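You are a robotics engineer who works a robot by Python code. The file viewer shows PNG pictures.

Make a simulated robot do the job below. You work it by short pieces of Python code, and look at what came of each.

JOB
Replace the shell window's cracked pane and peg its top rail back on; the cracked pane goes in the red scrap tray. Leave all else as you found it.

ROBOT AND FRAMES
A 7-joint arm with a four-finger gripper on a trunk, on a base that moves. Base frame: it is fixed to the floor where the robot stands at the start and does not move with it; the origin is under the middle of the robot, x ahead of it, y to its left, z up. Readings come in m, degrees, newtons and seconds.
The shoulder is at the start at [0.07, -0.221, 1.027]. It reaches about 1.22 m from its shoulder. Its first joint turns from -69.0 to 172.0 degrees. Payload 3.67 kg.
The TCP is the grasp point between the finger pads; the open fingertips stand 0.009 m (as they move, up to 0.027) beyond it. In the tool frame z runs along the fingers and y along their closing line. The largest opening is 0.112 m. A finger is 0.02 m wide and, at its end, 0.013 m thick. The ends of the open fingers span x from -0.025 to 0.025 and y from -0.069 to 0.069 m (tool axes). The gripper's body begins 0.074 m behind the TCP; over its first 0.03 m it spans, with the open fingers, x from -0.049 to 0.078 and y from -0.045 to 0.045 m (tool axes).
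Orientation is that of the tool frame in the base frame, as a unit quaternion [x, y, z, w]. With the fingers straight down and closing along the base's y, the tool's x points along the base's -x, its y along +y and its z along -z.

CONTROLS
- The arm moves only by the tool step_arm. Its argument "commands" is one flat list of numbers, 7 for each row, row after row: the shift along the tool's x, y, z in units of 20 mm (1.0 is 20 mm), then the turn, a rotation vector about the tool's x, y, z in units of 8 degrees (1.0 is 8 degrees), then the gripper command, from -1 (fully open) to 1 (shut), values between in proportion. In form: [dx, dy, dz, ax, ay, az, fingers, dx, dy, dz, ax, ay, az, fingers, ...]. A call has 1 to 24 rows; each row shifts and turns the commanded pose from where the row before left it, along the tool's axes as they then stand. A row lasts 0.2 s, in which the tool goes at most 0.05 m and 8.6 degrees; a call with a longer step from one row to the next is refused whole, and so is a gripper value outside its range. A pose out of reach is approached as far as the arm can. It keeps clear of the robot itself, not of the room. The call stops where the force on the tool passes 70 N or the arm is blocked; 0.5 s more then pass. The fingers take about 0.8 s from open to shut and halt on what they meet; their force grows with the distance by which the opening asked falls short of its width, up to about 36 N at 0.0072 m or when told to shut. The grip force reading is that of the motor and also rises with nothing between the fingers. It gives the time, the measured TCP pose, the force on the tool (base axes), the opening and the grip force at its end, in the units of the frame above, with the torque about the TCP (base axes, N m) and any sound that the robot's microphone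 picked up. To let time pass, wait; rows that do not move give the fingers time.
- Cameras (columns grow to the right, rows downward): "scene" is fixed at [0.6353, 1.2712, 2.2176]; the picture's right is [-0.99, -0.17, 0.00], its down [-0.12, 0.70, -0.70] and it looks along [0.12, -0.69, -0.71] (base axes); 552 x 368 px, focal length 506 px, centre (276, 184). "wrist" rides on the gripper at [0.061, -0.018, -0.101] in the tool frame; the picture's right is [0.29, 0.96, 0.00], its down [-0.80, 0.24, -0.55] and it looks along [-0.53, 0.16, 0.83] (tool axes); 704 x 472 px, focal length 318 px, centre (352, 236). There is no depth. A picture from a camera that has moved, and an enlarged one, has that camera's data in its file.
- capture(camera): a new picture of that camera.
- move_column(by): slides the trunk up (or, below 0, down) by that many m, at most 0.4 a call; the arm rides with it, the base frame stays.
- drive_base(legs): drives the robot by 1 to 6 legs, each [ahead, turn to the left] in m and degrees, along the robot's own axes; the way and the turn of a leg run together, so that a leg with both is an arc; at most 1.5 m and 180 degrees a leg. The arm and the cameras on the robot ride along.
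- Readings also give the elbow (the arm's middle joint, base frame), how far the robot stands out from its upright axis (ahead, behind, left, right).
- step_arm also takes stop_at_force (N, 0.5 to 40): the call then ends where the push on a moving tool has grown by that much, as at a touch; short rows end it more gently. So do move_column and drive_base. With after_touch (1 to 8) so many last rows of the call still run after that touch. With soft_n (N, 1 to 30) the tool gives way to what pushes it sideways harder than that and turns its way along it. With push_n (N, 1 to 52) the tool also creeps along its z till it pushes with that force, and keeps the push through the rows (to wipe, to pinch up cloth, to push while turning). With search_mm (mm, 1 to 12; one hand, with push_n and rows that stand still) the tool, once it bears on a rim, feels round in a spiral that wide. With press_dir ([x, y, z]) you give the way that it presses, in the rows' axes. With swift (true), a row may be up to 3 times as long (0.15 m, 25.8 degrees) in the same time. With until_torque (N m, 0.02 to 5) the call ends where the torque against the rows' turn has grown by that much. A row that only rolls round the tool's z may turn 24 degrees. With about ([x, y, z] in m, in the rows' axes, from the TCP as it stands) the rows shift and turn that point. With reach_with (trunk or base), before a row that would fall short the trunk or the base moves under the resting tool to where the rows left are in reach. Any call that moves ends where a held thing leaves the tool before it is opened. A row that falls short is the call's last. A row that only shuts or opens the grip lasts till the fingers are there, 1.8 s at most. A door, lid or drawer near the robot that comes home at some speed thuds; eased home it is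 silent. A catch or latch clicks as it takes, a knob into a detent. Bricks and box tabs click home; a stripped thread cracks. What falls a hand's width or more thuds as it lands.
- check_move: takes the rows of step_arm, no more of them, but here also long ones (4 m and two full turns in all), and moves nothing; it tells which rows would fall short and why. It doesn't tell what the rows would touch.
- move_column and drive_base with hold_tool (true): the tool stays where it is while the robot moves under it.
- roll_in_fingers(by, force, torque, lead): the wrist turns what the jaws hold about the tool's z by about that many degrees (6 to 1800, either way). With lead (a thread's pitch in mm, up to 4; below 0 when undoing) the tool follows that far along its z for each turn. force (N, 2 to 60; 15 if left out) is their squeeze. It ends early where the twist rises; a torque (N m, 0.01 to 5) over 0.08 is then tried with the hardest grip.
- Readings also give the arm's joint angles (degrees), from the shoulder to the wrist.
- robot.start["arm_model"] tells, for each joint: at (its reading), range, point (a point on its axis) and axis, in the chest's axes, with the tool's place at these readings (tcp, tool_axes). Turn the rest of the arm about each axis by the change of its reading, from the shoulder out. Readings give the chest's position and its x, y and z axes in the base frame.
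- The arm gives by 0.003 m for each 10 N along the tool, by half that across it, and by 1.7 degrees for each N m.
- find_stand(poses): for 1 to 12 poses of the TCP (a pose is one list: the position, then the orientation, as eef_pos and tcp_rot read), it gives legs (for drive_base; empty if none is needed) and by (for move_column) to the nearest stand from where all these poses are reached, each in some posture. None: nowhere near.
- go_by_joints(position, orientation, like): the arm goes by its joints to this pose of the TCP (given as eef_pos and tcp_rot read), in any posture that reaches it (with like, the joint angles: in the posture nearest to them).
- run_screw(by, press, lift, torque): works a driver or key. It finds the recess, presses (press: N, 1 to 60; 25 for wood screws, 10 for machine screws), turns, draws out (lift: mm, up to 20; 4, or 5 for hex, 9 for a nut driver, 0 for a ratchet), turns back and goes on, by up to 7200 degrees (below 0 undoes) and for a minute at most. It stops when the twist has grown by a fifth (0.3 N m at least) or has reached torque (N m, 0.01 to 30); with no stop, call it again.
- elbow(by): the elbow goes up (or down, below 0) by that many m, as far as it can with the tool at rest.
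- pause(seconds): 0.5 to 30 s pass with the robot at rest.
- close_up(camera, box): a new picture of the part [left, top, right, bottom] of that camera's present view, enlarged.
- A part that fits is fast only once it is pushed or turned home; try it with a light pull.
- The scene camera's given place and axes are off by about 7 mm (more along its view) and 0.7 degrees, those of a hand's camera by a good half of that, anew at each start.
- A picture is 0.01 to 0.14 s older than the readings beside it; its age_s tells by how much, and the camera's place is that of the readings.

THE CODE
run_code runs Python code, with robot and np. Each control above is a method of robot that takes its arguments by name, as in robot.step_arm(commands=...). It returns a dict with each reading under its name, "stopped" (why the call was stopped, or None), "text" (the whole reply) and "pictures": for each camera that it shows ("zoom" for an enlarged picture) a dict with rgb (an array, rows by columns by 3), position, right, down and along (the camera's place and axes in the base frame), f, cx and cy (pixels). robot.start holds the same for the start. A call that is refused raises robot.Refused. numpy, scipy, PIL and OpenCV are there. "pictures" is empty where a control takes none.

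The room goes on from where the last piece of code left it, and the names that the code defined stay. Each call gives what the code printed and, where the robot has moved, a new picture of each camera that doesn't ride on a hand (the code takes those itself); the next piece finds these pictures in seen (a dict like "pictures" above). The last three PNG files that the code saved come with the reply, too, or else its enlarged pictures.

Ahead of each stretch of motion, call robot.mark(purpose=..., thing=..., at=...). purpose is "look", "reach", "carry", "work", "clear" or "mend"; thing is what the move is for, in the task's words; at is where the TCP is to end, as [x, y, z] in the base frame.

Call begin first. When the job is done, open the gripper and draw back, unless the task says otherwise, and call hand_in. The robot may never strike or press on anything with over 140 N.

Request:
begin()

```text
The code runs in /workdir/runs/start0.
t: 0.0
eef_pos: [0.5973, -0.4283, 1.1505]
tcp_rot: [0.0, 1.0, 0.001, 0.0]
wrist_force: [-0.4, -0.1, 0.6]
moment: [0.02, -0.06, -0.01]
gripper_width: 0.1122
finger_force: 0.1
joint angles: [169.6, -2.7, -26.4, 105.7, 7.7, -66.3, -28.8]
elbow: [0.1956, -0.2135, 1.5324]
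trunk travel left (down, up): [-0.475, 0.365]
robot x, y, heading: [-0.0026, -0.002, -0.1]
stands out: [0.661, 0.28, 0.3, 0.506]
chest position: [0.0007, -0.0009, 1.0268]
chest axes: [[1.0, 0.0, -0.0001], [0.0, 1.0, 0.0003], [0.0001, -0.0003, 1.0]]
at 0 s; pictures: scene
```

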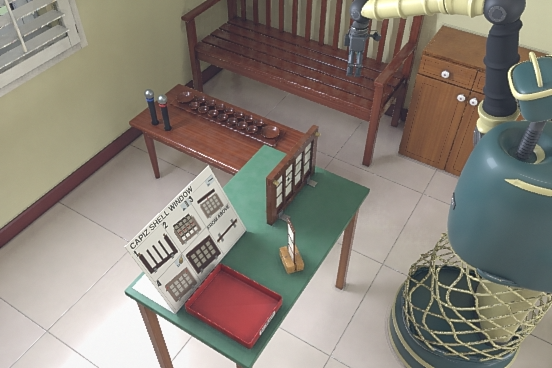

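```python
from PIL import Image
import json
def save(p,name):
    Image.fromarray(p['rgb']).save(name)
print({k:v for k,v in robot.start.items() if k not in('pictures',)})
r=robot.close_up(camera='scene',box=[120,160,260,320]); save(r['pictures']['zoom'],'a.png')
print(r['pictures']['zoom']['rgb'].shape, r['text'])
r=robot.close_up(camera='scene',box=[245,115,345,235]); save(r['pictures']['zoom'],'b.png')
r=robot.close_up(camera='scene',box=[250,200,340,290]); save(r['pictures']['zoom'],'c.png')
```

```text
{'stopped': None, 'text': 't: 0.0\neef_pos: [0.5973, -0.4283, 1.1505]\ntcp_rot: [0.0, 1.0, 0.001, 0.0]\nwrist_force: [-0.4, -0.1, 0.6]\nmoment: [0.02, -0.06, -0.01]\ngripper_width: 0.1122\nfinger_force: 0.1\njoint angles: [169.6, -2.7, -26.4, 105.7, 7.7, -66.3, -28.8]\nelbow: [0.1956, -0.2135, 1.5324]\ntrunk travel left (down, up): [-0.475, 0.365]\nrobot x, y, heading: [-0.0026, -0.002, -0.1]\nstands out: [0.661, 0.28, 0.3, 0.506]\nchest position: [0.0007, -0.0009, 1.0268]\nchest axes: [[1.0, 0.0, -0.0001], [0.0, 1.0, 0.0003], [0.0001, -0.0003, 1.0]]', 't': 0.0, 'eef_pos': [0.5973, -0.4283, 1.1505], 'tcp_rot': [0.0, 1.0, 0.001, 0.0], 'wrist_force': [-0.4, -0.1, 0.6], 'moment': [0.02, -0.06, -0.01], 'gripper_width': 0.1122, 'finger_force': 0.1, 'joint angles': [169.6, -2.7, -26.4, 105.7, 7.7, -66.3, -28.8], 'elbow': [0.1956, -0.2135, 1.5324], 'trunk travel left (down, up)': [-0.475, 0.365], 'robot x, y, heading': [-0.0026, -0.002, -0.1], 'stands out': [0.661, 0.28, 0.3, 0.506], 'chest position': [0.0007, -0.0009, 1.0268], 'chest axes': [[1.0, 0.0, -0.0001], [0.0, 1.0, 0.0003], [0.0001, -0.0003, 1.0]], 'arm_model': {'at': [169.6, -2.73, -26.4, 105.69, 7.68, -66.32, -28.75], 'range': [[-66.0, 170.0], [-23.0, 147.0], [-147.0, 147.0], [2.0, 144.0], [-164.0, 164.0], [-115.0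, 115.0], [-172.0, 172.0]], 'point': [[0.0699, -0.1358, 0.0001], [0.0699, -0.2211, 0.0002], [0.098, -0.2136, 0.1534], [0.196, -0.2124, 0.5059], [0.3344, -0.2828, 0.4775], [0.5965, -0.4266, 0.3465], [0.5965, -0.4267, 0.2915]], 'axis': [[0.0, -1.0, 0.0003], [0.9836, -0.0001, -0.1805], [0.1803, 0.048, 0.9824], [0.4297, 0.8946, -0.1226], [0.803, -0.4407, -0.4012], [-0.481, -0.8767, 0.0002], [0.0004, -0.0004, -1.0]], 'slides': [False, False, False, False, False, False, False], 'tcp': [0.5966, -0.4267, 0.125], 'tool_axes': [[-1.0, 0.0, -0.0004], [0.0, 1.0, -0.0004], [0.0004, -0.0004, -1.0]]}}
(368, 552, 3) 2.30 times; it has an f, cx and cy of its own
at 0 s; pictures: a.png, b.png, c.png
```

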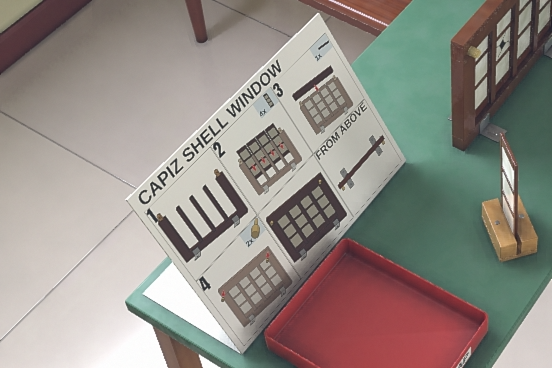

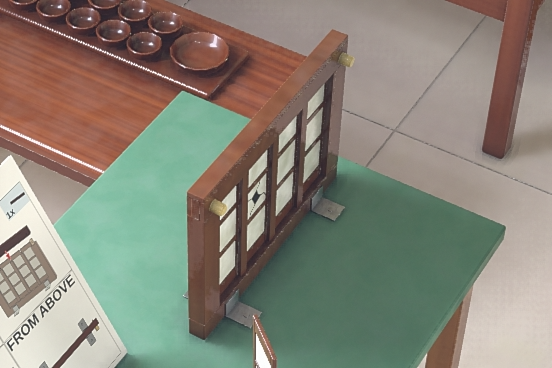

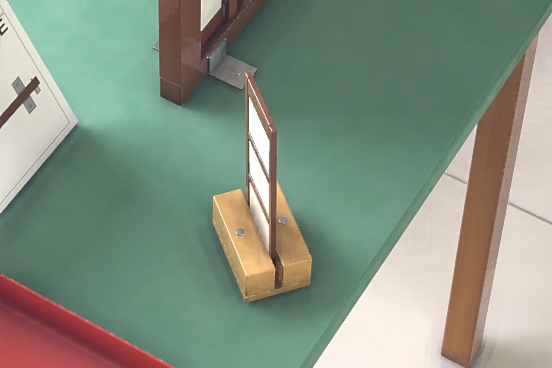

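```python
r=robot.close_up(camera='scene',box=[125,205,215,265]); save(r['pictures']['zoom'],'a.png')
r=robot.close_up(camera='scene',box=[165,170,255,230]); save(r['pictures']['zoom'],'b.png')
r=robot.close_up(camera='scene',box=[150,245,240,305]); save(r['pictures']['zoom'],'c.png')
```

```text
at 0 s; pictures: a.png, b.png, c.png
```

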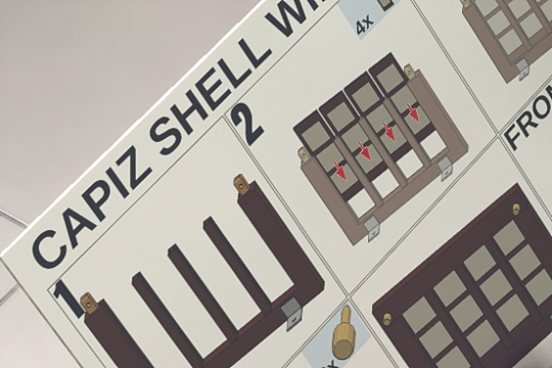

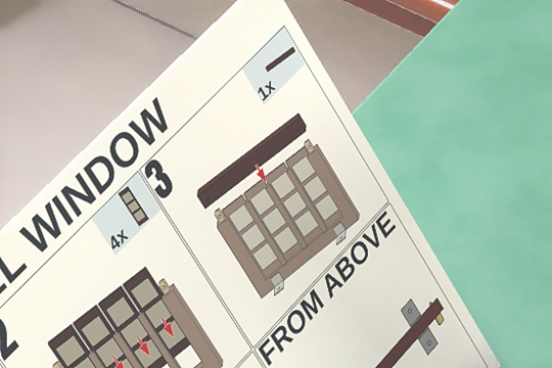

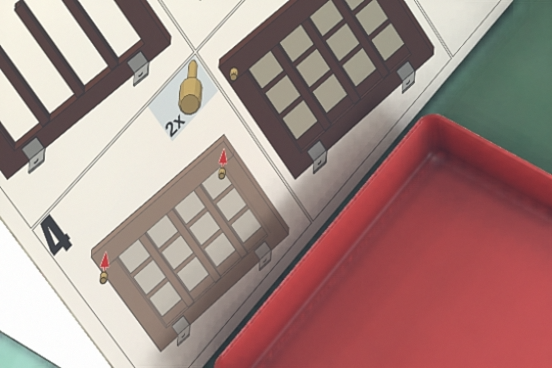

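```python
r=robot.capture(camera='wrist'); w0=r['pictures']['wrist']; save(w0,'a.png')
print({k:v for k,v in w0.items() if k!='rgb'})
r=robot.close_up(camera='scene',box=[250,160,340,220]); save(r['pictures']['zoom'],'b.png')
r=robot.close_up(camera='scene',box=[250,120,340,180]); save(r['pictures']['zoom'],'c.png')
print({k:v for k,v in r['pictures']['zoom'].items() if k!='rgb'})
```

```text
{'position': array([ 0.5352, -0.4465,  1.2514]), 'right': array([-2.880e-01,  9.576e-01,  9.000e-04]), 'down': array([0.7972, 0.2393, 0.5543]), 'along': array([ 0.5305,  0.1603, -0.8323]), 'f': 317.9, 'cx': 352.0, 'cy': 236.0, 'age_s': 0.039}
{'position': array([0.6353, 1.2712, 2.2176]), 'right': array([-0.986 , -0.1669,  0.    ]), 'down': array([-0.1189,  0.7023, -0.7018]), 'along': array([ 0.1171, -0.692 , -0.7123]), 'f': 3100.6, 'cx': 159.5, 'cy': 392.5, 'age_s': 0.052}
at 0 s; pictures: a.png, b.png, c.png
```

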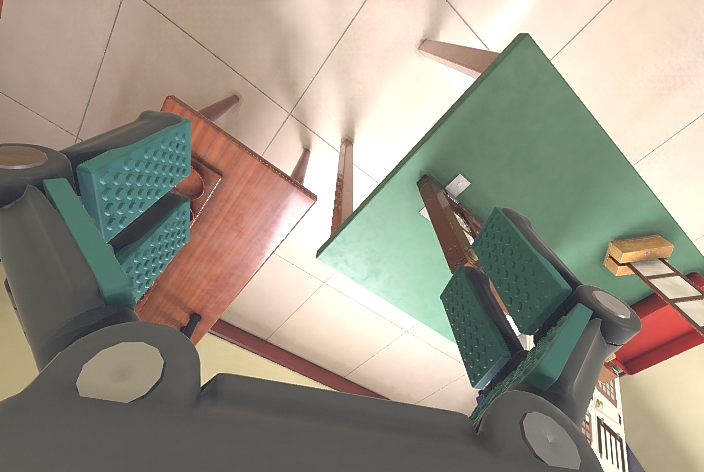

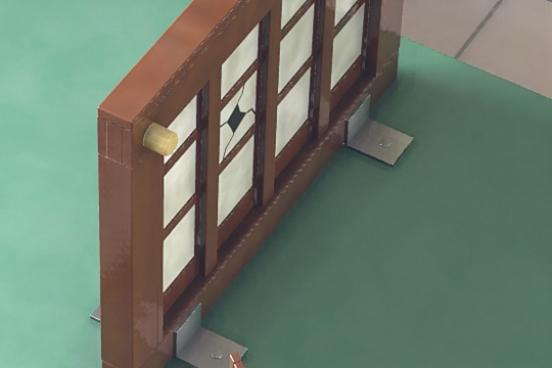

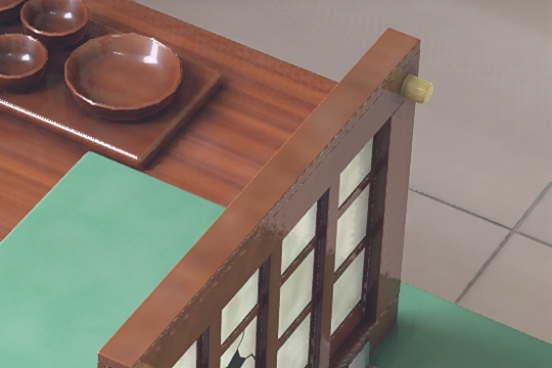

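```python
from scipy.spatial.transform import Rotation as Rot
sc=robot.capture(camera='scene')['pictures']['scene']
def ray(p,u,v):
    d=np.array(p['along'])+np.array(p['right'])*(u-p['cx'])/p['f']+np.array(p['down'])*(v-p['cy'])/p['f']
    return np.array(p['position'],float),d/np.linalg.norm(d)
def tri(*obs):
    A=np.zeros((3,3));b=np.zeros(3);R=[ray(*o) for o in obs]
    for o,d in R:
        M=np.eye(3)-np.outer(d,d);A+=M;b+=M@o
    x=np.linalg.solve(A,b)
    return x,[round(float(np.linalg.norm(np.cross(x-o,d))),4) for o,d in R]
def onz(p,u,v,z):
    o,d=ray(p,u,v);return o+d*(z-o[2])/d[2]
def onplane(p,u,v,p0,n):
    o,d=ray(p,u,v);return o+d*np.dot(np.array(p0)-o,n)/np.dot(d,n)
def proj(p,X):
    d=np.array(X)-p['position'];z=d@p['along']
    return np.array([p['cx']+p['f']*(d@p['right'])/z,p['cy']+p['f']*(d@p['down'])/z])
np.set_printoptions(precision=4,suppress=True)
print(tri((sc,369.5,188),(w0,527,33)))
print(tri((sc,265,145),(w0,317,256)))
def zoom(cam,box,name=None):
    p=robot.close_up(camera=cam,box=box)['pictures']['zoom']
    if name: save(p,name)
    return p
z1=zoom('wrist',[400,160,520,300],'a.png')
z2=zoom('wrist',[584,210,704,350],'b.png')
z3=zoom('scene',[175,255,295,355],'c.png')
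for z in(z1,z2,z3):print({k:v for k,v in z.items() if k!='rgb'},z['rgb'].shape)
```

```text
(array([ 0.4869, -0.2133,  0.7334]), [0.0115, 0.0115])
(array([ 0.959 , -0.404 ,  0.7209]), [0.0139, 0.0139])
{'position': array([ 0.5352, -0.4465,  1.2514]), 'right': array([-0.288 ,  0.9576,  0.0009]), 'down': array([0.7972, 0.2393, 0.5543]), 'along': array([ 0.5305,  0.1603, -0.8323]), 'f': 1071.7, 'cx': -12.1, 'cy': 256.2, 'age_s': 0.039} (472, 704, 3)
{'position': array([ 0.5352, -0.4465,  1.2514]), 'right': array([-0.288 ,  0.9576,  0.0009]), 'down': array([0.7972, 0.2393, 0.5543]), 'along': array([ 0.5305,  0.1603, -0.8323]), 'f': 1071.7, 'cx': -482.7, 'cy': 87.7, 'age_s': 0.039} (472, 704, 3)
{'position': array([0.6353, 1.2712, 2.2176]), 'right': array([-0.986 , -0.1669,  0.    ]), 'down': array([-0.1189,  0.7023, -0.7018]), 'along': array([ 0.1171, -0.692 , -0.7123]), 'f': 1860.4, 'cx': 426.9, 'cy': -261.3, 'age_s': 0.052} (368, 552, 3)
at 0 s; pictures: a.png, b.png, c.png
```

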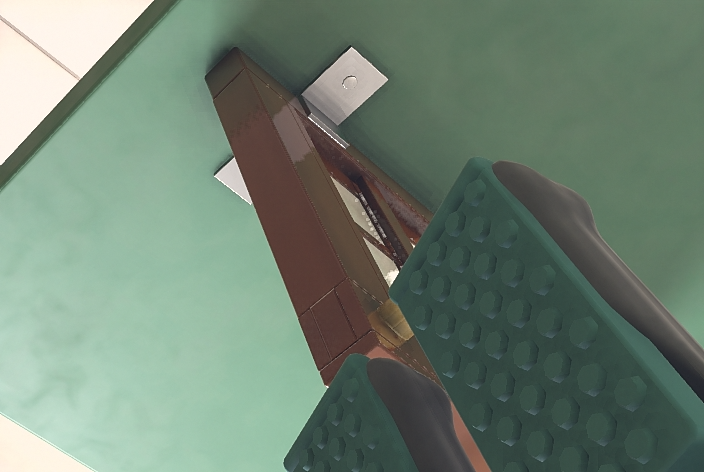

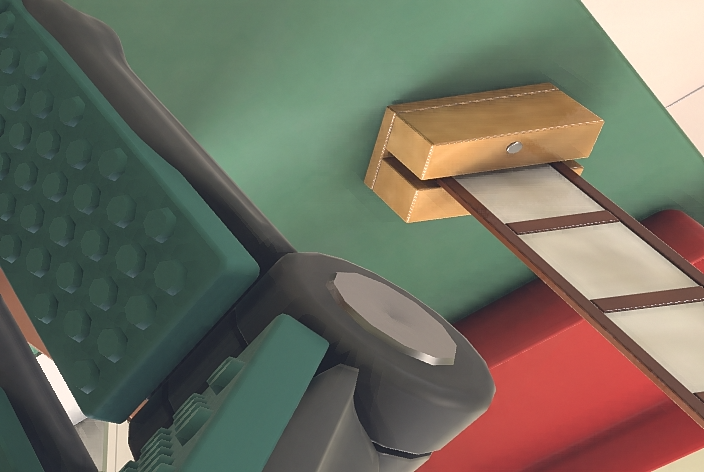

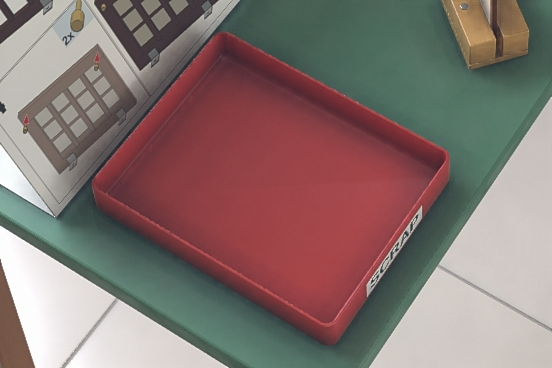

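```python
zt=0.725
for n,uv in dict(c1=(369.5,188),c2=(265,145),c3=(125,291),c4=(251,367)).items(): print(n,onz(sc,*uv,zt))
print('w', onz(w0,527,33,zt), onz(w0,317,256,zt))
zb=zoom('scene',[245,115,345,235]); zc=zoom('scene',[250,120,340,180]); zd=zoom('scene',[250,160,340,220]); ze=zoom('scene',[250,200,340,290])
print('bracket screw far', tri((zd,385,145),(z1,349,82)))
print('bracket corner', tri((zd,414,139),(z1,352,46)))
print('stand screw', tri((ze,283,220),(z2,514,148)))
print('rail corner', tri((zc,392,28),(z1,327,386)),tri((zc,420,41),(z1,375,345)))
print('near bottom', onz(zb,206,339,zt),onz(zb,190,333,zt))
print('far bottom', onz(zb,336,179,zt), onz(z1,237,46,zt),onz(z1,205,77,zt))
for z in (0.89,0.91,0.93,0.95): print(z,onz(zc,420,41,z),onz(zc,392,28,z),onz(zd,129,125,z),onz(zd,98,107,z))
for uv in [(222,32),(450,155),(330,328),(92,185)]: print('tray',onz(z3,*uv,zt+0.03))
for uv in [(213,196),(246,275),(311,259),(279,183)]: print('stand',onz(ze,*uv,zt+0.03))
```

```text
c1 [ 0.4976 -0.2203  0.725 ]
c2 [ 0.9703 -0.4128  0.725 ]
c3 [1.3054 0.4156 0.725 ]
c4 [0.825  0.6078 0.725 ]
w [ 0.4743 -0.2092  0.725 ] [ 0.9394 -0.4003  0.725 ]
bracket screw far (array([ 0.719 , -0.1963,  0.7304]), [0.0117, 0.0117])
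bracket corner (array([ 0.7001, -0.2047,  0.7313]), [0.0118, 0.0118])
stand screw (array([0.7323, 0.1966, 0.7687]), [0.0111, 0.0111])
rail corner (array([ 0.7387, -0.2703,  0.9776]), [0.0101, 0.0101]) (array([ 0.7194, -0.2624,  0.9763]), [0.0105, 0.0105])
near bottom [0.8578 0.0441 0.725 ] [0.8793 0.0378 0.725 ]
far bottom [ 0.7302 -0.2684  0.725 ] [ 0.7071 -0.2585  0.725 ] [ 0.7281 -0.2676  0.725 ]
0.89 [ 0.7355 -0.3772  0.89  ] [ 0.7558 -0.3879  0.89  ] [ 0.8749 -0.0341  0.89  ] [ 0.8962 -0.0462  0.89  ]
0.91 [ 0.734  -0.3524  0.91  ] [ 0.7539 -0.3629  0.91  ] [ 0.8713 -0.0144  0.91  ] [ 0.8923 -0.0263  0.91  ]
0.93 [ 0.7324 -0.3275  0.93  ] [ 0.7521 -0.3379  0.93  ] [0.8677 0.0052 0.93  ] [ 0.8883 -0.0065  0.93  ]
0.95 [ 0.7309 -0.3027  0.95  ] [ 0.7503 -0.313   0.95  ] [0.8641 0.0249 0.95  ] [0.8844 0.0133 0.95  ]
tray [1.0031 0.2708 0.755 ]
tray [0.767  0.3679 0.755 ]
tray [0.84  0.55  0.755]
tray [1.0772 0.4516 0.755 ]
stand [0.8089 0.1677 0.755 ]
stand [0.7674 0.2462 0.755 ]
stand [0.7148 0.2204 0.755 ]
stand [0.7534 0.1437 0.755 ]
at 0 s; pictures: 016_zoom.png, 017_zoom.png, 018_zoom.png
```

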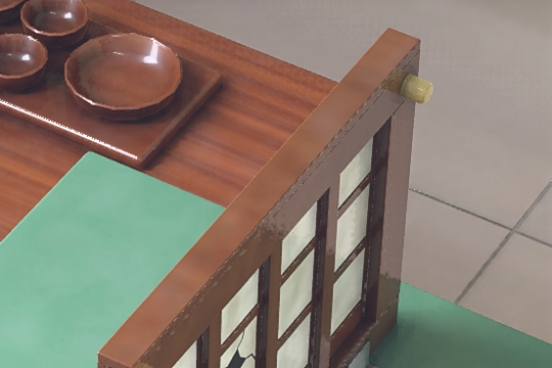

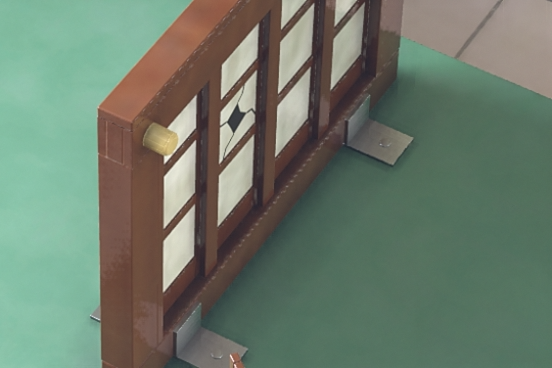

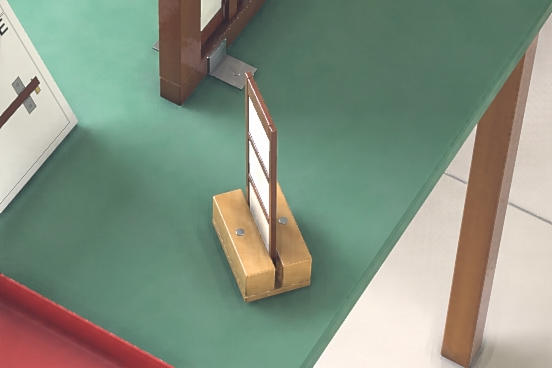

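```python
f1=zoom('wrist',[40,100,250,320],'a.png')
f2=zoom('wrist',[420,190,650,420],'b.png')
for z in(f1,f2):print({k:v for k,v in z.items() if k!='rgb'},z['rgb'].shape)
st=robot.start
def pose(r): return np.array(r['eef_pos']),Rot.from_quat(r['tcp_rot'])
P0,R0=pose(st)
def totool(p,P,R):
    q=dict(p);M=R.as_matrix()
    q['position']=M.T@(np.array(p['position'])-P)
    for k in('right','down','along'):q[k]=M.T@np.array(p[k])
    return q
t0=totool(w0,P0,R0);print({k:v for k,v in t0.items() if k!='rgb'})
for uv in [(190,121),(191,178),(189,196),(190,240),(78,165),(104,240)]: print(uv,onplane(t0,*uv,[0,-0.056,0],[0,1,0]))
for uv in [(496,207),(472,247),(460,266),(440,296),(571,290),(531,335)]: print(uv,onplane(t0,*uv,[0,0.056,0],[0,1,0]))
```

```text
{'position': array([ 0.5352, -0.4465,  1.2514]), 'right': array([-0.288 ,  0.9576,  0.0009]), 'down': array([0.7972, 0.2393, 0.5543]), 'along': array([ 0.5305,  0.1603, -0.8323]), 'f': 682.0, 'cx': 755.2, 'cy': 291.8, 'age_s': 0.039} (472, 704, 3)
{'position': array([ 0.5352, -0.4465,  1.2514]), 'right': array([-0.288 ,  0.9576,  0.0009]), 'down': array([0.7972, 0.2393, 0.5543]), 'along': array([ 0.5305,  0.1603, -0.8323]), 'f': 652.3, 'cx': -18.4, 'cy': 94.4, 'age_s': 0.039} (472, 704, 3)
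{'position': array([ 0.0621, -0.018 , -0.1009]), 'right': array([0.288 , 0.9576, 0.001 ]), 'down': array([-0.7972,  0.2404, -0.5538]), 'along': array([-0.5305,  0.1586,  0.8326]), 'f': 317.9, 'cx': 352.0, 'cy': 236.0, 'age_s': 0.039}
(190, 121) [ 0.0266 -0.056  -0.0067]
(191, 178) [ 0.0076 -0.056  -0.0051]
(189, 196) [ 0.0015 -0.056  -0.0064]
(190, 240) [-0.0179 -0.056  -0.0048]
(78, 165) [ 0.0304 -0.056  -0.0505]
(104, 240) [ 0.0124 -0.056  -0.0474]
(496, 207) [0.0196 0.056  0.0137]
(472, 247) [-0.0008  0.056   0.013 ]
(460, 266) [-0.0121  0.056   0.0131]
(440, 296) [-0.0327  0.056   0.014 ]
(571, 290) [ 0.0218  0.056  -0.0373]
(531, 335) [ 0.0031  0.056  -0.0377]
at 0 s; pictures: a.png, b.png
```

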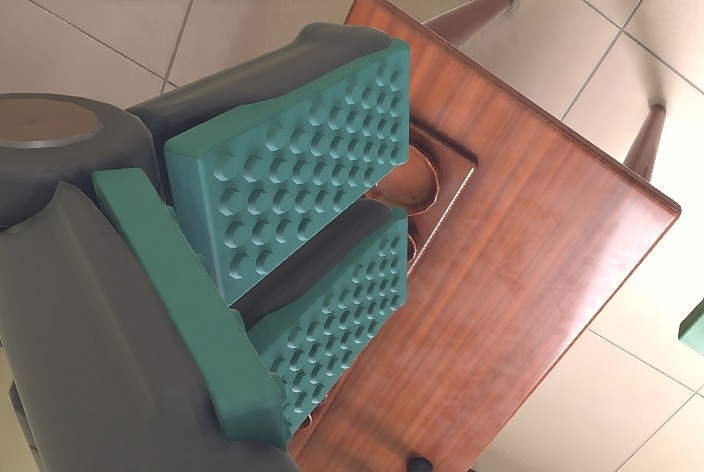

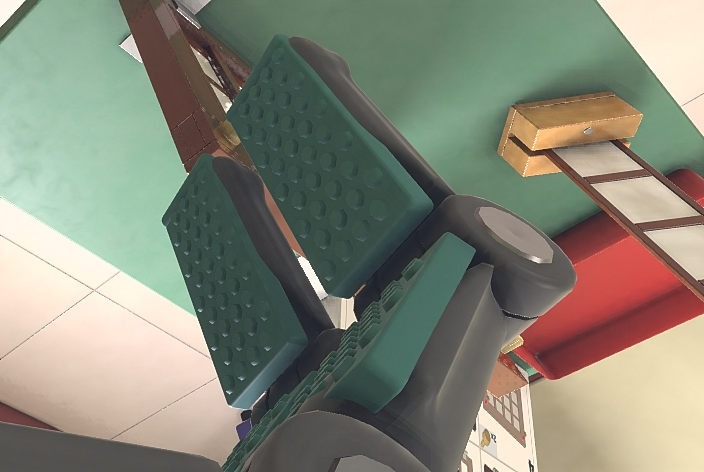

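```python
g1=zoom('wrist',[70,110,220,260],'a.png')
g2=zoom('wrist',[450,200,600,345],'b.png')
g3=zoom('wrist',[410,255,560,400],'c.png')
for z in(g1,g2,g3):print({k:v for k,v in z.items() if k in('f','cx','cy')},z['rgb'].shape)
```

```text
{'f': 1000.2, 'cx': 1003.4, 'cy': 396.5} (472, 704, 3)
{'f': 1034.7, 'cx': -211.1, 'cy': 117.2} (472, 704, 3)
{'f': 1034.7, 'cx': -80.9, 'cy': -61.8} (472, 704, 3)
at 0 s; pictures: a.png, b.png, c.png
```

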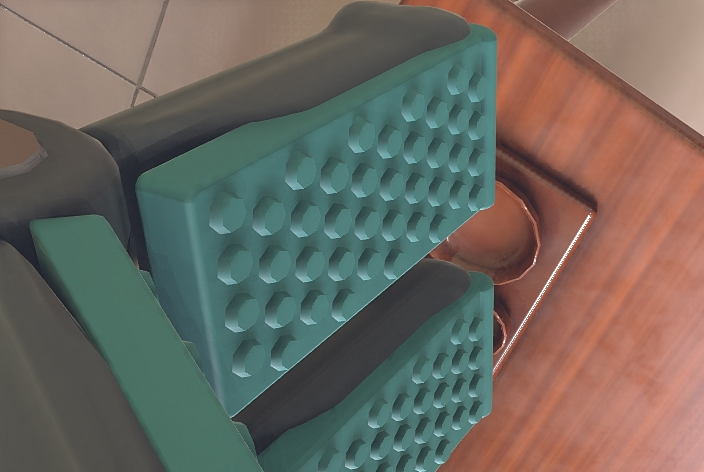

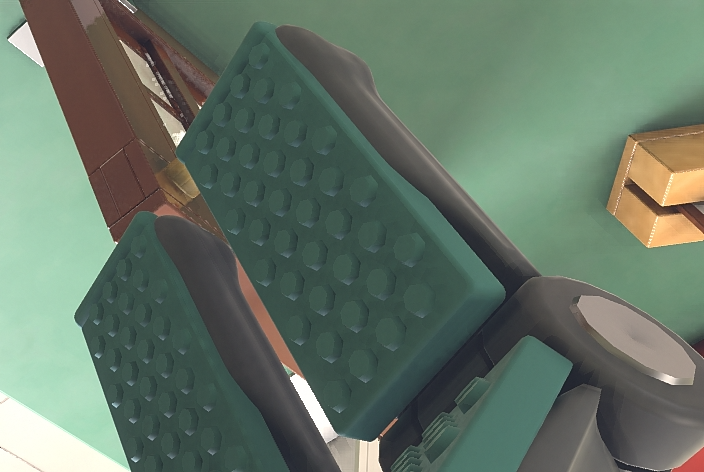

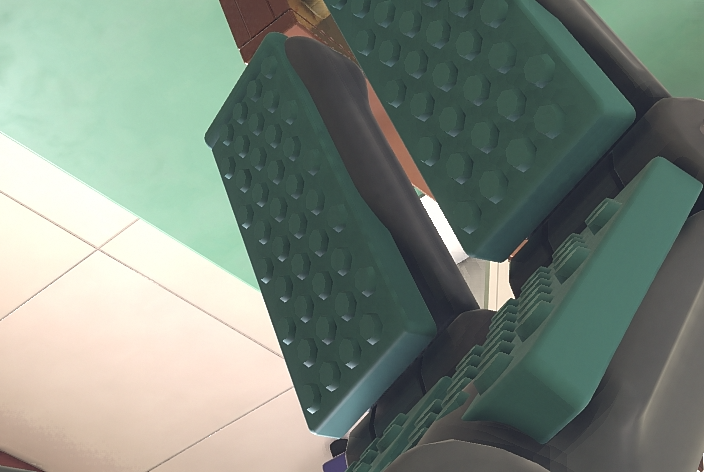

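```python
from scipy.optimize import least_squares
def norm_uv(p,u,v): return np.array([(u-p['cx'])/p['f'],(v-p['cy'])/p['f']])
C0=t0['position'].copy(); M0=np.array([t0['right'],t0['down'],t0['along']]).T
M0=Rot.from_matrix(M0).as_matrix()
# (side, xkey, zkey, pic,u,v)
pad=[(-1,'+o','t',g1,495,38),(-1,'+i','t',g1,495,207),(-1,'+o','b',g1,187,200),(-1,'+i','b',g1,232,418),(-1,'-i','t',g1,493,281),(-1,'-o','t',g1,491,414),
(1,'+o','t',g2,254,22),(1,'+i','t',g2,176,155),(1,'+o','b',g2,466,297),(1,'+i','b',g2,338,436),(1,'-i','t',g2,135,213),(1,'-o','t',g2,75,320),(1,'-i','b',g3,405,335),(1,'-o','b',g3,309,432)]
def padres(c,g):
    C=C0+c[:3];M=M0@Rot.from_rotvec(c[3:6]).as_matrix()
    xo,xi,zt_,zb_,yf,yb=g;out=[]
    for s,xk,zk,p,u,v in pad:
        X=np.array([(1 if xk[0]=='+' else -1)*(xo if xk[1]=='o' else xi),s*(yf if zk=='t' else yb),zt_ if zk=='t' else zb_])
        d=M.T@(X-C); out+=list((d[:2]/d[2]-norm_uv(p,u,v))*318/0.8)
    return out
def f(x):
    return np.r_[padres(x[:6],x[6:]),x[:3]/0.004,x[3:6]/0.007,(x[6]-0.025)/0.0005,(x[7]-0.005)/0.0005,(x[8]-0.009)/0.001,(x[10]-0.0565)/0.001,(x[11]-x[10])/0.001]
s=least_squares(f,np.r_[np.zeros(6),0.025,0.005,0.009,-0.04,0.056,0.056])
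print(s.x[:3],np.degrees(s.x[3:6]),s.x[6:]);print(s.fun.round(1))
print(np.sqrt(np.diag(np.linalg.inv(s.jac.T@s.jac))))
```

```text
[0.0042 0.0058 0.0017] [-0.1604 -0.5015  0.0455] [ 0.0248  0.0055  0.0089 -0.0356  0.0566  0.0583]
[ 0.4  0.1 -0.4 -1.4  1.2 -0.1 -1.7  1.6  0.1  1.3  0.3 -1.7  0.1  1.9
 -0.2 -0.4  1.  -2.  -0.6  1.   0.4  1.6 -0.4 -1.1 -0.4 -2.1 -0.1  1.3
  1.   1.5  0.4 -0.4 -1.3  0.1 -0.4  0.9 -0.1  0.1  1.7]
[0.0009 0.0005 0.0016 0.004  0.0036 0.0014 0.0003 0.0001 0.001  0.0011
 0.0007 0.0007]
at 0 s; pictures: none, as the robot has not moved
```

```python
cal=s.x[:6].copy()
shots={}
last=st
def fix(p,r=None,c=None):
    """picture with calibrated mount"""
    c=cal if c is None else c
    q=dict(p);Mn=np.array([p['right'],p['down'],p['along']]).T
    Rt=Mn@M0.T  # tool axes
    q['position']=np.array(p['position'])+Rt@c[:3]
    M=Mn@Rot.from_rotvec(c[3:6]).as_matrix()
    q['right'],q['down'],q['along']=M.T
    return q
yaw=np.radians(-22.2)
def axes(y): return np.array([np.cos(y),np.sin(y),0]),np.array([-np.sin(y),np.cos(y),0])
N,U=axes(yaw);Z=np.array([0,0,1.])
def W(n,u,z): return N*n+U*u+Z*z
def toW(X): return np.array([X@N,X@U,X[2]])
def ori(x,z):
    x=np.array(x,float);z=np.array(z,float);return Rot.from_matrix(np.array([x,np.cross(z,x),z]).T)
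def gv(w): return float(np.clip(1-w/0.056,-1,1))
grip=-1.0
def rows_from(P,R,seq):
    out=[]
    for p,r,g in seq:
        d=R.inv().apply(p-P)/0.02;w=np.degrees((R.inv()*r).as_rotvec())/8
        out+=[*d,*w,g];P,R=p,r
    return [float(v) for v in out]
def plan(way,v=0.04,wv=7.0,blend=0.03,nmin=2,start=None,g0=None):
    """way: list of (P,R,g). smooth rows through the way points, corners rounded"""
    P,R=pose(last) if start is None else start
    pts=[(P,R,grip if g0 is None else g0)]+list(way)
    Ps=[];Qs=[];Gs=[];ds=0.02
    for (p0,r0,a),(p1,r1,b) in zip(pts[:-1],pts[1:]):
        rv=(r0.inv()*r1).as_rotvec();T=max(np.linalg.norm(p1-p0)/v,np.degrees(np.linalg.norm(rv))/wv,abs(b-a)/0.5,0.05)
        k=max(int(T/ds),2)
        for t in np.arange(k)/k:
            Ps.append(p0+(p1-p0)*t);q=(r0*Rot.from_rotvec(rv*t)).as_quat()
            if Qs and q@Qs[-1]<0:q=-q
            Qs.append(q);Gs.append(a+(b-a)*t)
    q=pts[-1][1].as_quat();q=q if q@Qs[-1]>0 else -q
    A=np.c_[np.array(Ps+[pts[-1][0]]),np.array(Qs+[q]),Gs+[pts[-1][2]]]
    h=max(int(blend/v/ds),1)
    B=np.r_[np.repeat(A[:1],2*h,0),A,np.repeat(A[-1:],2*h,0)]
    ker=np.ones(2*h+1)/(2*h+1)
    B=np.array([np.convolve(B[:,i],ker,'valid') for i in range(8)]).T
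    n=max(int(np.ceil(len(B)*ds)),nmin)
    idx=np.round(np.linspace(0,len(B)-1,n+1)[1:]).astype(int)
    return [(B[i,:3],Rot.from_quat(B[i,3:7]),float(np.clip(B[i,7],-1,1))) for i in idx]
def show(r):
    P,R=pose(r)
    print('t',r['t'],'W',toW(P),'F',toW(np.array(r['wrist_force'])).round(1),'M',toW(np.array(r['moment'])).round(2),'w',r['gripper_width'],'ff',r['finger_force'],'stop',r['stopped'],'j',r['joint angles'])
    ex=[l for l in r['text'].split('\n') if not l.startswith(('t:','eef_pos','tcp_rot','wrist_force','moment','gripper_width','finger_force','joint angles','elbow','trunk travel','robot x','stands out','chest '))]
    if ex: print('  ',ex)
def run(seq,start=None,**kw):
    global last,grip
    P,R=pose(last) if start is None else start
    for i in range(0,len(seq),24):
        part=seq[i:i+24]
        last=robot.step_arm(commands=rows_from(P,R,part),**kw);grip=part[-1][2]
        show(last)
        if last['stopped']: break
        P,R=pose(last)
    P,R=pose(last);print('   err mm',toW(P-seq[-1][0])*1000,'deg',np.degrees(toW((R*seq[-1][1].inv()).as_rotvec())).round(2))
    return last
def check(seq,start=None):
    P,R=pose(last) if start is None else start
    print(robot.check_move(commands=rows_from(P,R,seq[:24]))['text'])
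def shot(name,file='a.png'):
    p=robot.capture(camera='wrist')['pictures']['wrist'];shots[name]=p
    if file: save(p,file)
    return p
shots['w0']=w0
print(toW(tri((zc,410,88),(fix(z1),388,322))[0]), toW(tri((zc,420,41),(fix(z1),375,345))[0]))
Rpeg=ori(-N,-Z)
tgt=W(0.725,0.052,1.075)
seq=plan([(tgt,Rpeg,gv(0.04))]);print(len(seq));check(seq)
```

```text
[0.7608 0.046  0.9518] [0.7632 0.0299 0.9766]
8
every row is in reach
at 0 s; pictures: scene
```

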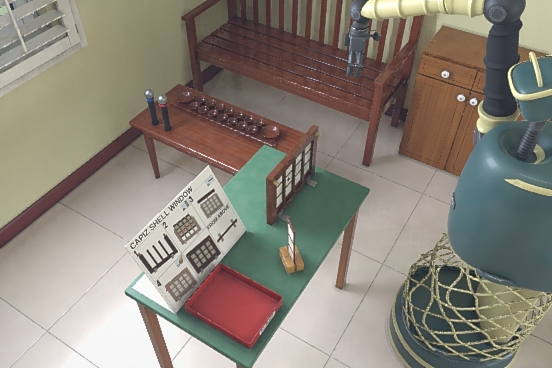

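```python
robot.mark(purpose='reach',thing='right peg of the top rail',at=list(W(0.738,0.046,0.972)))
run(seq)
w1=shot('w1')
print(last['text'])
```

```text
t 2.1 W [0.7233 0.0544 1.0738] F [ 0.2 -0.7  0.2] M [ 0.03 -0.01  0.01] w 0.0395 ff 0.1 stop None j [161.3, -12.9, -11.4, 103.6, 17.6, -61.1, 6.4]
   ["joints allow a turn about the tool's z of: [10.0, -240.0]"]
   err mm [-1.6508  2.4469 -1.2   ] deg [-0.32 -0.18  0.05]
t: 2.1
eef_pos: [0.6903, -0.2229, 1.0738]
tcp_rot: [0.192, 0.981, -0.003, 0.001]
wrist_force: [-0.1, -0.7, 0.2]
moment: [0.02, -0.02, 0.01]
gripper_width: 0.0395
finger_force: 0.1
joint angles: [161.3, -12.9, -11.4, 103.6, 17.6, -61.1, 6.4]
elbow: [0.2667, -0.1138, 1.4986]
joints allow a turn about the tool's z of: [10.0, -240.0]
trunk travel left (down, up): [-0.475, 0.365]
robot x, y, heading: [-0.0026, -0.002, -0.1]
stands out: [0.752, 0.28, 0.3, 0.302]
chest position: [-0.0001, -0.0008, 1.026]
chest axes: [[1.0, 0.0, 0.0], [0.0, 1.0, 0.0005], [0.0, -0.0005, 1.0]]
at 2 s; pictures: scene, a.png
```

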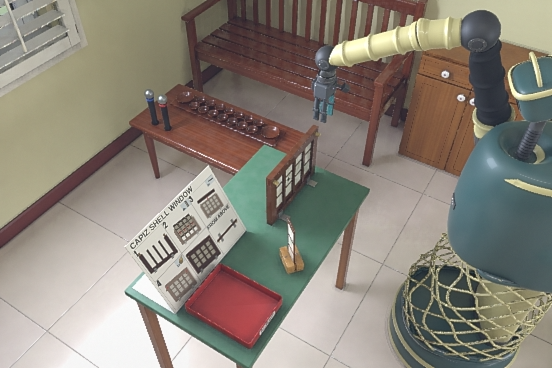

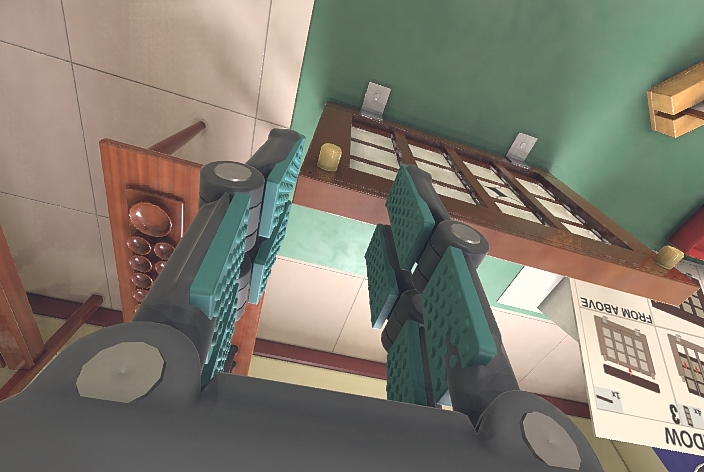

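```python
h1=zoom('wrist',[285,75,415,215],'a.png')
h2=zoom('wrist',[600,215,704,315],'b.png')
h3=zoom('wrist',[290,130,370,200],'c.png')
for z in(h1,h2,h3):print({k:v for k,v in z.items() if k in('f','cx','cy')},z['rgb'].shape)
```

```text
{'f': 1071.7, 'cx': 358.7, 'cy': 542.8} (472, 704, 3)
{'f': 1500.3, 'cx': -957.4, 'cy': 99.1} (472, 704, 3)
{'f': 2143.3, 'cx': 500.3, 'cy': 714.7} (472, 704, 3)
at 2 s; pictures: a.png, b.png, c.png
```

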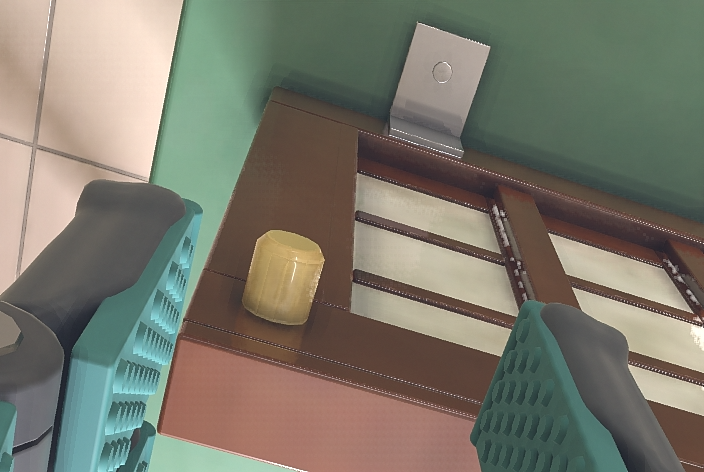

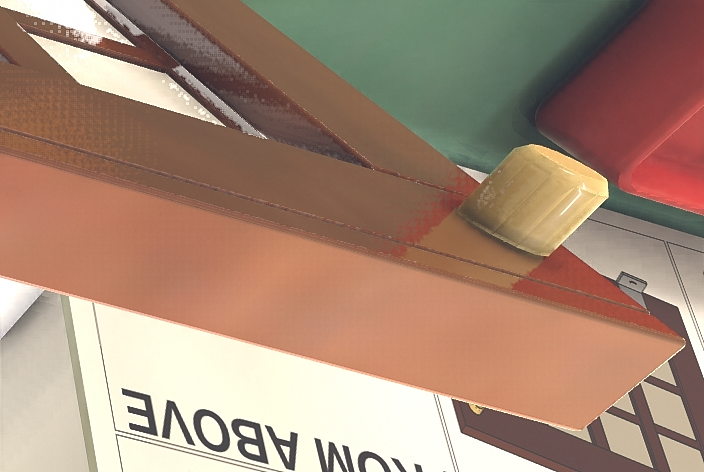

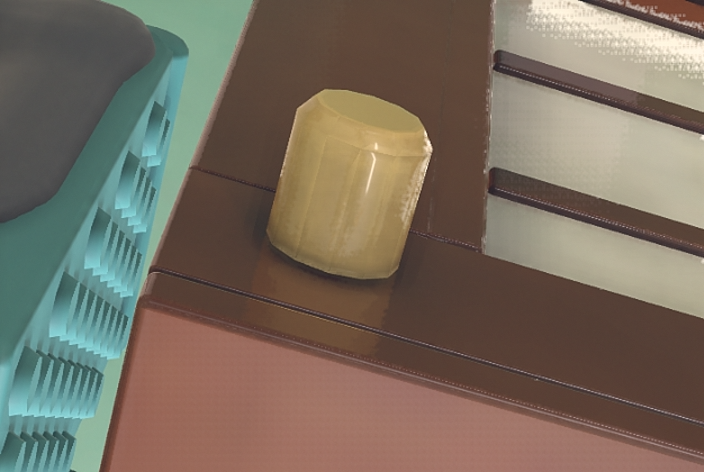

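```python
h4=zoom('wrist',[600,50,704,150],'a.png')
h5=zoom('wrist',[440,125,580,245],'b.png')
h6=zoom('wrist',[230,115,450,335],'c.png')
for z in(h4,h5,h6):print({k:v for k,v in z.items() if k in('f','cx','cy')},z['rgb'].shape)
```

```text
{'f': 1500.3, 'cx': -957.4, 'cy': 877.9} (472, 704, 3)
{'f': 1250.3, 'cx': -269.5, 'cy': 436.6} (472, 704, 3)
{'f': 682.0, 'cx': 377.7, 'cy': 259.6} (472, 704, 3)
at 2 s; pictures: a.png, b.png, c.png
```

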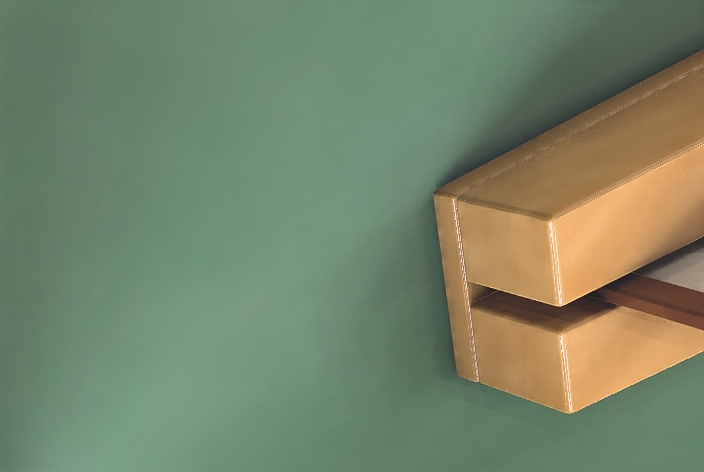

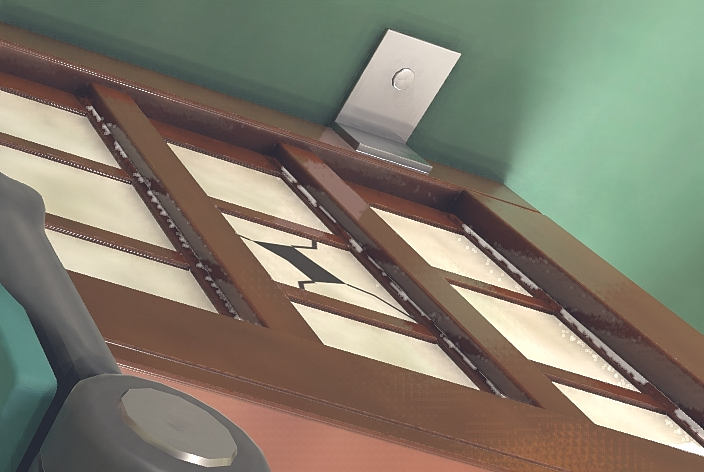

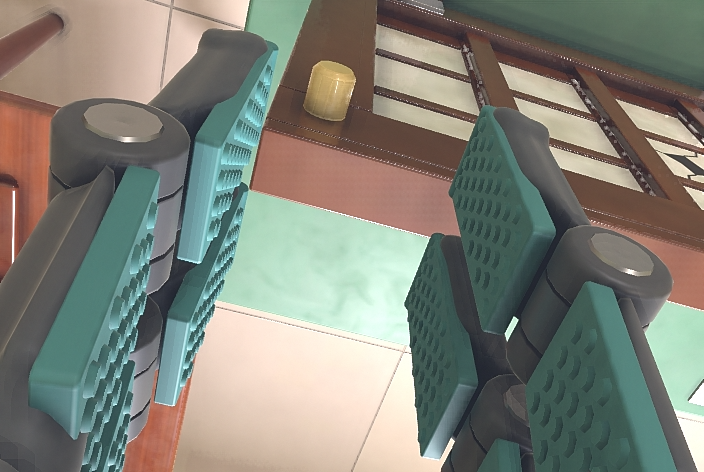

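```python
shots['sc']=sc
OBS=[]  # (shot, point, normalized uv, sigma(px of full picture))
def ob(sn,pic,pt,u,v,sg=0.6): OBS.append((sn,pt,norm_uv(pic,u,v),sg))
ob('w0',z1,'rTFR',375,345,2);ob('w1',h1,'rTFR',177,337);ob('sc',zc,'rTFR',420,41)
ob('w1',h1,'rTBR',160,432);ob('sc',zc,'rTBR',392,28)
ob('w1',h2,'rTFL',684,344);ob('sc',zd,'rTFL',129,125)
ob('w1',h2,'rTBL',584,430);ob('sc',zd,'rTBL',98,107)
ob('w0',z1,'bFR',237,46);ob('w1',h1,'bFR',276,87)
ob('w0',z1,'bBR',205,77,1)
ob('w0',z1,'scrR',349,82,.4);ob('w1',h1,'scrR',442,72,.4);ob('sc',zd,'scrR',385,145,.4)
ob('w0',z1,'brR1',352,46,.4);ob('w1',h1,'brR1',418,21,.4);ob('sc',zd,'brR1',414,138,.4)
ob('w0',z1,'brR2',388,79,.4);ob('w1',h1,'brR2',490,46,.4);ob('sc',zd,'brR2',393,163,.4)
ob('w1',h5,'scrL',403,79,.4);ob('sc',zd,'scrL',216,356,.4)
for k,a,b in [('s1',(432,146),(553,221)),('s2',(422,179),(561,306)),('s3',(409,222),(571,413)),('s4',(387,106),(434,193))]:
    ob('w0',z2,k,*a);ob('w1',h4,k,*b)
ob('sc',ze,'s3',213,196)
ob('w0',z2,'sscr',514,148);ob('sc',ze,'sscr',283,220)
ob('w0',w0,'ct',168,96,1.5);ob('w1',w1,'ct',101,139,1.5)
ob('w0',w0,'c1',527,33,1);ob('sc',sc,'c1',369.5,188,1)
ob('w0',w0,'c2',317,255,1);ob('sc',sc,'c2',265,145,1)
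def camof(sn,x,ix):
    p=shots[sn];Mn=Rot.from_matrix(np.array([p['right'],p['down'],p['along']]).T).as_matrix();C=np.array(p['position'],float)
    if sn=='sc':
        c=x[6:12];return C+c[:3],Mn@Rot.from_rotvec(c[3:]).as_matrix()
    c=x[:6];e=x[ix[sn]:ix[sn]+6];Rt=Mn@M0.T
    return C+Rt@c[:3]+e[:3],Rot.from_rotvec(e[3:]).as_matrix()@Mn@Rot.from_rotvec(c[3:]).as_matrix()
def model(m):
    th,nf,t,u0,u1,ztop,ztab=m;n_,u_=axes(th)
    w=lambda a,b,c:n_*a+u_*b+Z*c
    return dict(rTFR=w(nf,u0,ztop),rTBR=w(nf+t,u0,ztop),rTFL=w(nf,u1,ztop),rTBL=w(nf+t,u1,ztop),bFR=w(nf,u0,ztab),bBR=w(nf+t,u0,ztab))
CAM={};PT={}
def BA(verbose=True):
    global cal,MOD
    sns=sorted({o[0] for o in OBS if o[0]!='sc'});m0=np.array([yaw,0.763,0.024,0.03,0.37,0.976,0.727])
    free=sorted({o[1] for o in OBS}-set(model(m0)))
    ix={};k=12+7+6
    for sn in sns: ix[sn]=k;k+=6
    for pt in free: ix[pt]=k;k+=3
    x0=np.zeros(k);x0[:6]=cal;x0[12:19]=m0;x0[19:25]=s.x[6:]
    for pt in free:
        oo=[(dict(shots[o[0]],f=1,cx=0,cy=0),*o[2]) for o in OBS if o[1]==pt]
        x0[ix[pt]:ix[pt]+3]=tri(*oo)[0]
    def res(x):
        md=model(x[12:19]);cams={sn:camof(sn,x,ix) for sn in sns+['sc']};out=[]
        for sn,pt,uv,sg in OBS:
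            X=md[pt] if pt in md else x[ix[pt]:ix[pt]+3]
            C,M=cams[sn];d=M.T@(X-C);out+=list((d[:2]/d[2]-uv)*(506 if sn=='sc' else 318)/sg)
        out+=list(np.array(padres(x[:6],x[19:25]))/1.3)
        g=x[19:25]
        out+=[*(x[:3]/0.004),*(x[3:6]/0.007),*(x[6:9]/0.008),*(x[9:12]/0.012),(g[0]-.025)/.0005,(g[1]-.005)/.0005,(g[2]-.009)/.001,(g[4]-.0565)/.001,(g[5]-g[4])/.001]
        for sn in sns: e=x[ix[sn]:ix[sn]+6];out+=[*(e[:3]/0.0006),*(e[3:]/0.0015)]
        return np.array(out)
    r=least_squares(res,x0,x_scale=0.001,loss='soft_l1',f_scale=2);x=r.x;cal=x[:6].copy();MOD=x[12:19].copy()
    sd=np.sqrt(np.diag(np.linalg.inv(r.jac.T@r.jac)))
    for sn in sns+['sc']: CAM[sn]=camof(sn,x,ix)
    PT.update(model(MOD));PT.update({pt:x[ix[pt]:ix[pt]+3] for pt in free})
    print('cal',x[:3]*1000,np.degrees(x[3:6]),'sd',sd[:3]*1000,np.degrees(sd[3:6]));print('scene',x[6:9],np.degrees(x[9:12]))
    print('model',np.degrees(MOD[0]),MOD[1:],'sd',np.degrees(sd[12]),sd[13:19])
    for sn in sns: print(sn,(x[ix[sn]:ix[sn]+3]*1000).round(1),np.degrees(x[ix[sn]+3:ix[sn]+6]).round(2))
    for i,o in enumerate(OBS):
        e=r.fun[2*i:2*i+2]
        if np.abs(e).max()>2: print('  big',o[0],o[1],e.round(1))
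    if verbose:
        for pt in free: print(pt,toW(PT[pt]))
def cam(sn,pic):
    C,M=CAM[sn];return dict(pic,position=C,right=M[:,0],down=M[:,1],along=M[:,2])
BA()
```

```text
cal [4.2542 5.9973 1.5012] [-0.1297 -0.5767  0.0563] sd [0.8827 0.4292 1.6176] [0.1579 0.1626 0.105 ]
scene [-0.0022 -0.0009 -0.0012] [-0.3732  0.5176 -0.0315]
model -22.499678089597538 [0.752  0.0221 0.0321 0.3756 0.9725 0.7234] sd 0.16117601772832882 [0.0013 0.0005 0.0022 0.0032 0.002  0.0035]
w0 [ 0.1 -0.1  0. ] [-0.02 -0.01 -0.  ]
w1 [-0.   0.1 -0. ] [ 0.    0.   -0.01]
brR1 [0.7138 0.0745 0.7245]
brR2 [0.7141 0.1036 0.7249]
c1 [ 0.5173 -0.0125  0.7226]
c2 [ 1.0247 -0.0148  0.7159]
ct [ 1.0424 -0.4622  0.4459]
s1 [0.6218 0.427  0.7566]
s2 [0.6378 0.4445 0.7581]
s3 [0.6592 0.4675 0.7604]
s4 [0.622  0.424  0.7199]
scrL [0.7297 0.3092 0.7233]
scrR [0.7283 0.0893 0.7235]
sscr [0.5945 0.4584 0.7612]
at 2 s; pictures: none, as the robot has not moved
```

```python
yaw=MOD[0];N,U=axes(yaw);nf=MOD[1]
c3=cam('w1',h3);c2=cam('w1',h2);c1=cam('w1',h1)
for uv in [(268,236),(398,268),(333,251),(330,279),(190,168),(483,250),(150,272)]: print('R',uv,toW(onplane(c3,*uv,N*nf,N)))
for uv in [(458,209),(548,254),(503,230),(373,168)]: print('L',uv,toW(onplane(c2,*uv,N*nf,N)))
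for d in(0.014,0.016,0.018): print(d,toW(onplane(c3,372,112,N*(nf-d),N)),toW(onplane(c2,566,160,N*(nf-d),N)),toW(onplane(cam('sc',zc),425,92,N*(nf-d),N)),toW(onplane(cam('sc',zd),168,143,N*(nf-d),N)))
print(tri((c3,372,112),(cam('sc',zc),425,92)), toW(tri((c3,372,112),(cam('sc',zc),425,92))[0]))
print(toW(tri((c2,566,160),(cam('sc',zd),168,143))[0]))
c5=cam('w1',h5)
for uv in [(235,324),(268,327),(323,337),(504,397),(544,407),(90,84),(127,95),(279,144),(310,155),(465,190)]: print('mull',uv,toW(onplane(c5,*uv,N*nf,N)))
def tcam(pic):
    M=M0@Rot.from_rotvec(cal[3:]).as_matrix();return dict(pic,position=C0+cal[:3],right=M[:,0],down=M[:,1],along=M[:,2])
t6=tcam(h6)
for uv,x in [((277,47),.025),((264,119),.005),((247,184),-.005),((240,239),-.025),((484,108),.025),((448,196),.005),((432,235),-.005),((405,304),-.025),((535,233),.025),((485,330),.005),((215,146),.025)]: print(uv,onplane(t6,*uv,[x,0,0],[1,0,0]))
```

```text
R (268, 236) [0.752  0.0424 0.9461]
R (398, 268) [0.752  0.0573 0.9445]
R (333, 251) [0.752  0.0498 0.945 ]
R (330, 279) [0.752  0.0501 0.9529]
R (190, 168) [0.752  0.0317 0.933 ]
R (483, 250) [0.752  0.0671 0.9318]
R (150, 272) [0.752  0.0318 0.9642]
L (458, 209) [0.752  0.3557 0.9408]
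L (548, 254) [0.752  0.368  0.9499]
L (503, 230) [0.752  0.3626 0.9447]
L (373, 168) [0.752  0.3429 0.9327]
0.014 [0.738  0.0501 0.9373] [0.738  0.3716 0.9366] [0.738  0.0492 0.9486] [0.738  0.3579 0.9491]
0.016 [0.736  0.05   0.9433] [0.736  0.3633 0.9425] [0.736  0.0535 0.9526] [0.736  0.3612 0.953 ]
0.018 [0.734  0.0498 0.9492] [0.734  0.3551 0.9485] [0.734  0.0578 0.9565] [0.734  0.3645 0.957 ]
(array([ 0.699 , -0.2353,  0.9491]), [0.0017, 0.0017]) [0.7358 0.0501 0.9491]
[0.7364 0.3574 0.9478]
mull (235, 324) [0.752  0.1824 0.9363]
mull (268, 327) [0.752  0.1917 0.9326]
mull (323, 337) [0.752  0.2068 0.9291]
mull (504, 397) [0.752  0.2509 0.9332]
mull (544, 407) [0.752  0.262  0.9322]
mull (90, 84) [0.752  0.1892 0.7706]
mull (127, 95) [0.752  0.2027 0.7696]
mull (279, 144) [0.752  0.2582 0.7706]
mull (310, 155) [0.752  0.2692 0.7721]
mull (465, 190) [0.752  0.3397 0.7521]
(277, 47) [ 0.025  -0.0204  0.0268]
(264, 119) [ 0.005  -0.0208  0.0392]
(247, 184) [-0.005  -0.0207  0.0275]
(240, 239) [-0.025  -0.0203  0.0367]
(484, 108) [0.025  0.0204 0.0264]
(448, 196) [0.005  0.0201 0.0261]
(432, 235) [-0.005   0.02    0.0262]
(405, 304) [-0.025   0.0203  0.0268]
(535, 233) [ 0.025   0.022  -0.0189]
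(485, 330) [ 0.005   0.0228 -0.0164]
(215, 146) [ 0.025  -0.0225 -0.0183]
at 2 s; pictures: none, as the robot has not moved
```

```python
Rpeg=ori(-N,-Z)
run(plan([(W(0.718,0.050,0.976),Rpeg,gv(0.036))],v=0.03,blend=0.02))
w2=shot('w2')
i1=zoom('wrist',[290,150,400,260],'b.png')
i2=zoom('wrist',[300,20,520,180],'c.png')
for z in(i1,i2):print({k:v for k,v in z.items() if k in('f','cx','cy')})
```

```text
t 3.7 W [0.7187 0.0463 0.9801] F [-0.7  0.3  0.1] M [-0.01 -0.04 -0.02] w 0.0368 ff 0.2 stop None j [156.7, -11.2, -10.1, 109.6, 18.9, -50.4, 4.9]
   ["joints allow a turn about the tool's z of: [10.0, -240.0]"]
   err mm [ 0.668  -3.6536  4.1   ] deg [0.18 0.27 0.01]
{'f': 1363.9, 'cx': 382.0, 'cy': 369.0}
{'f': 937.7, 'cx': 180.9, 'cy': 637.2}
at 4 s; pictures: scene, a.png, b.png, c.png
```

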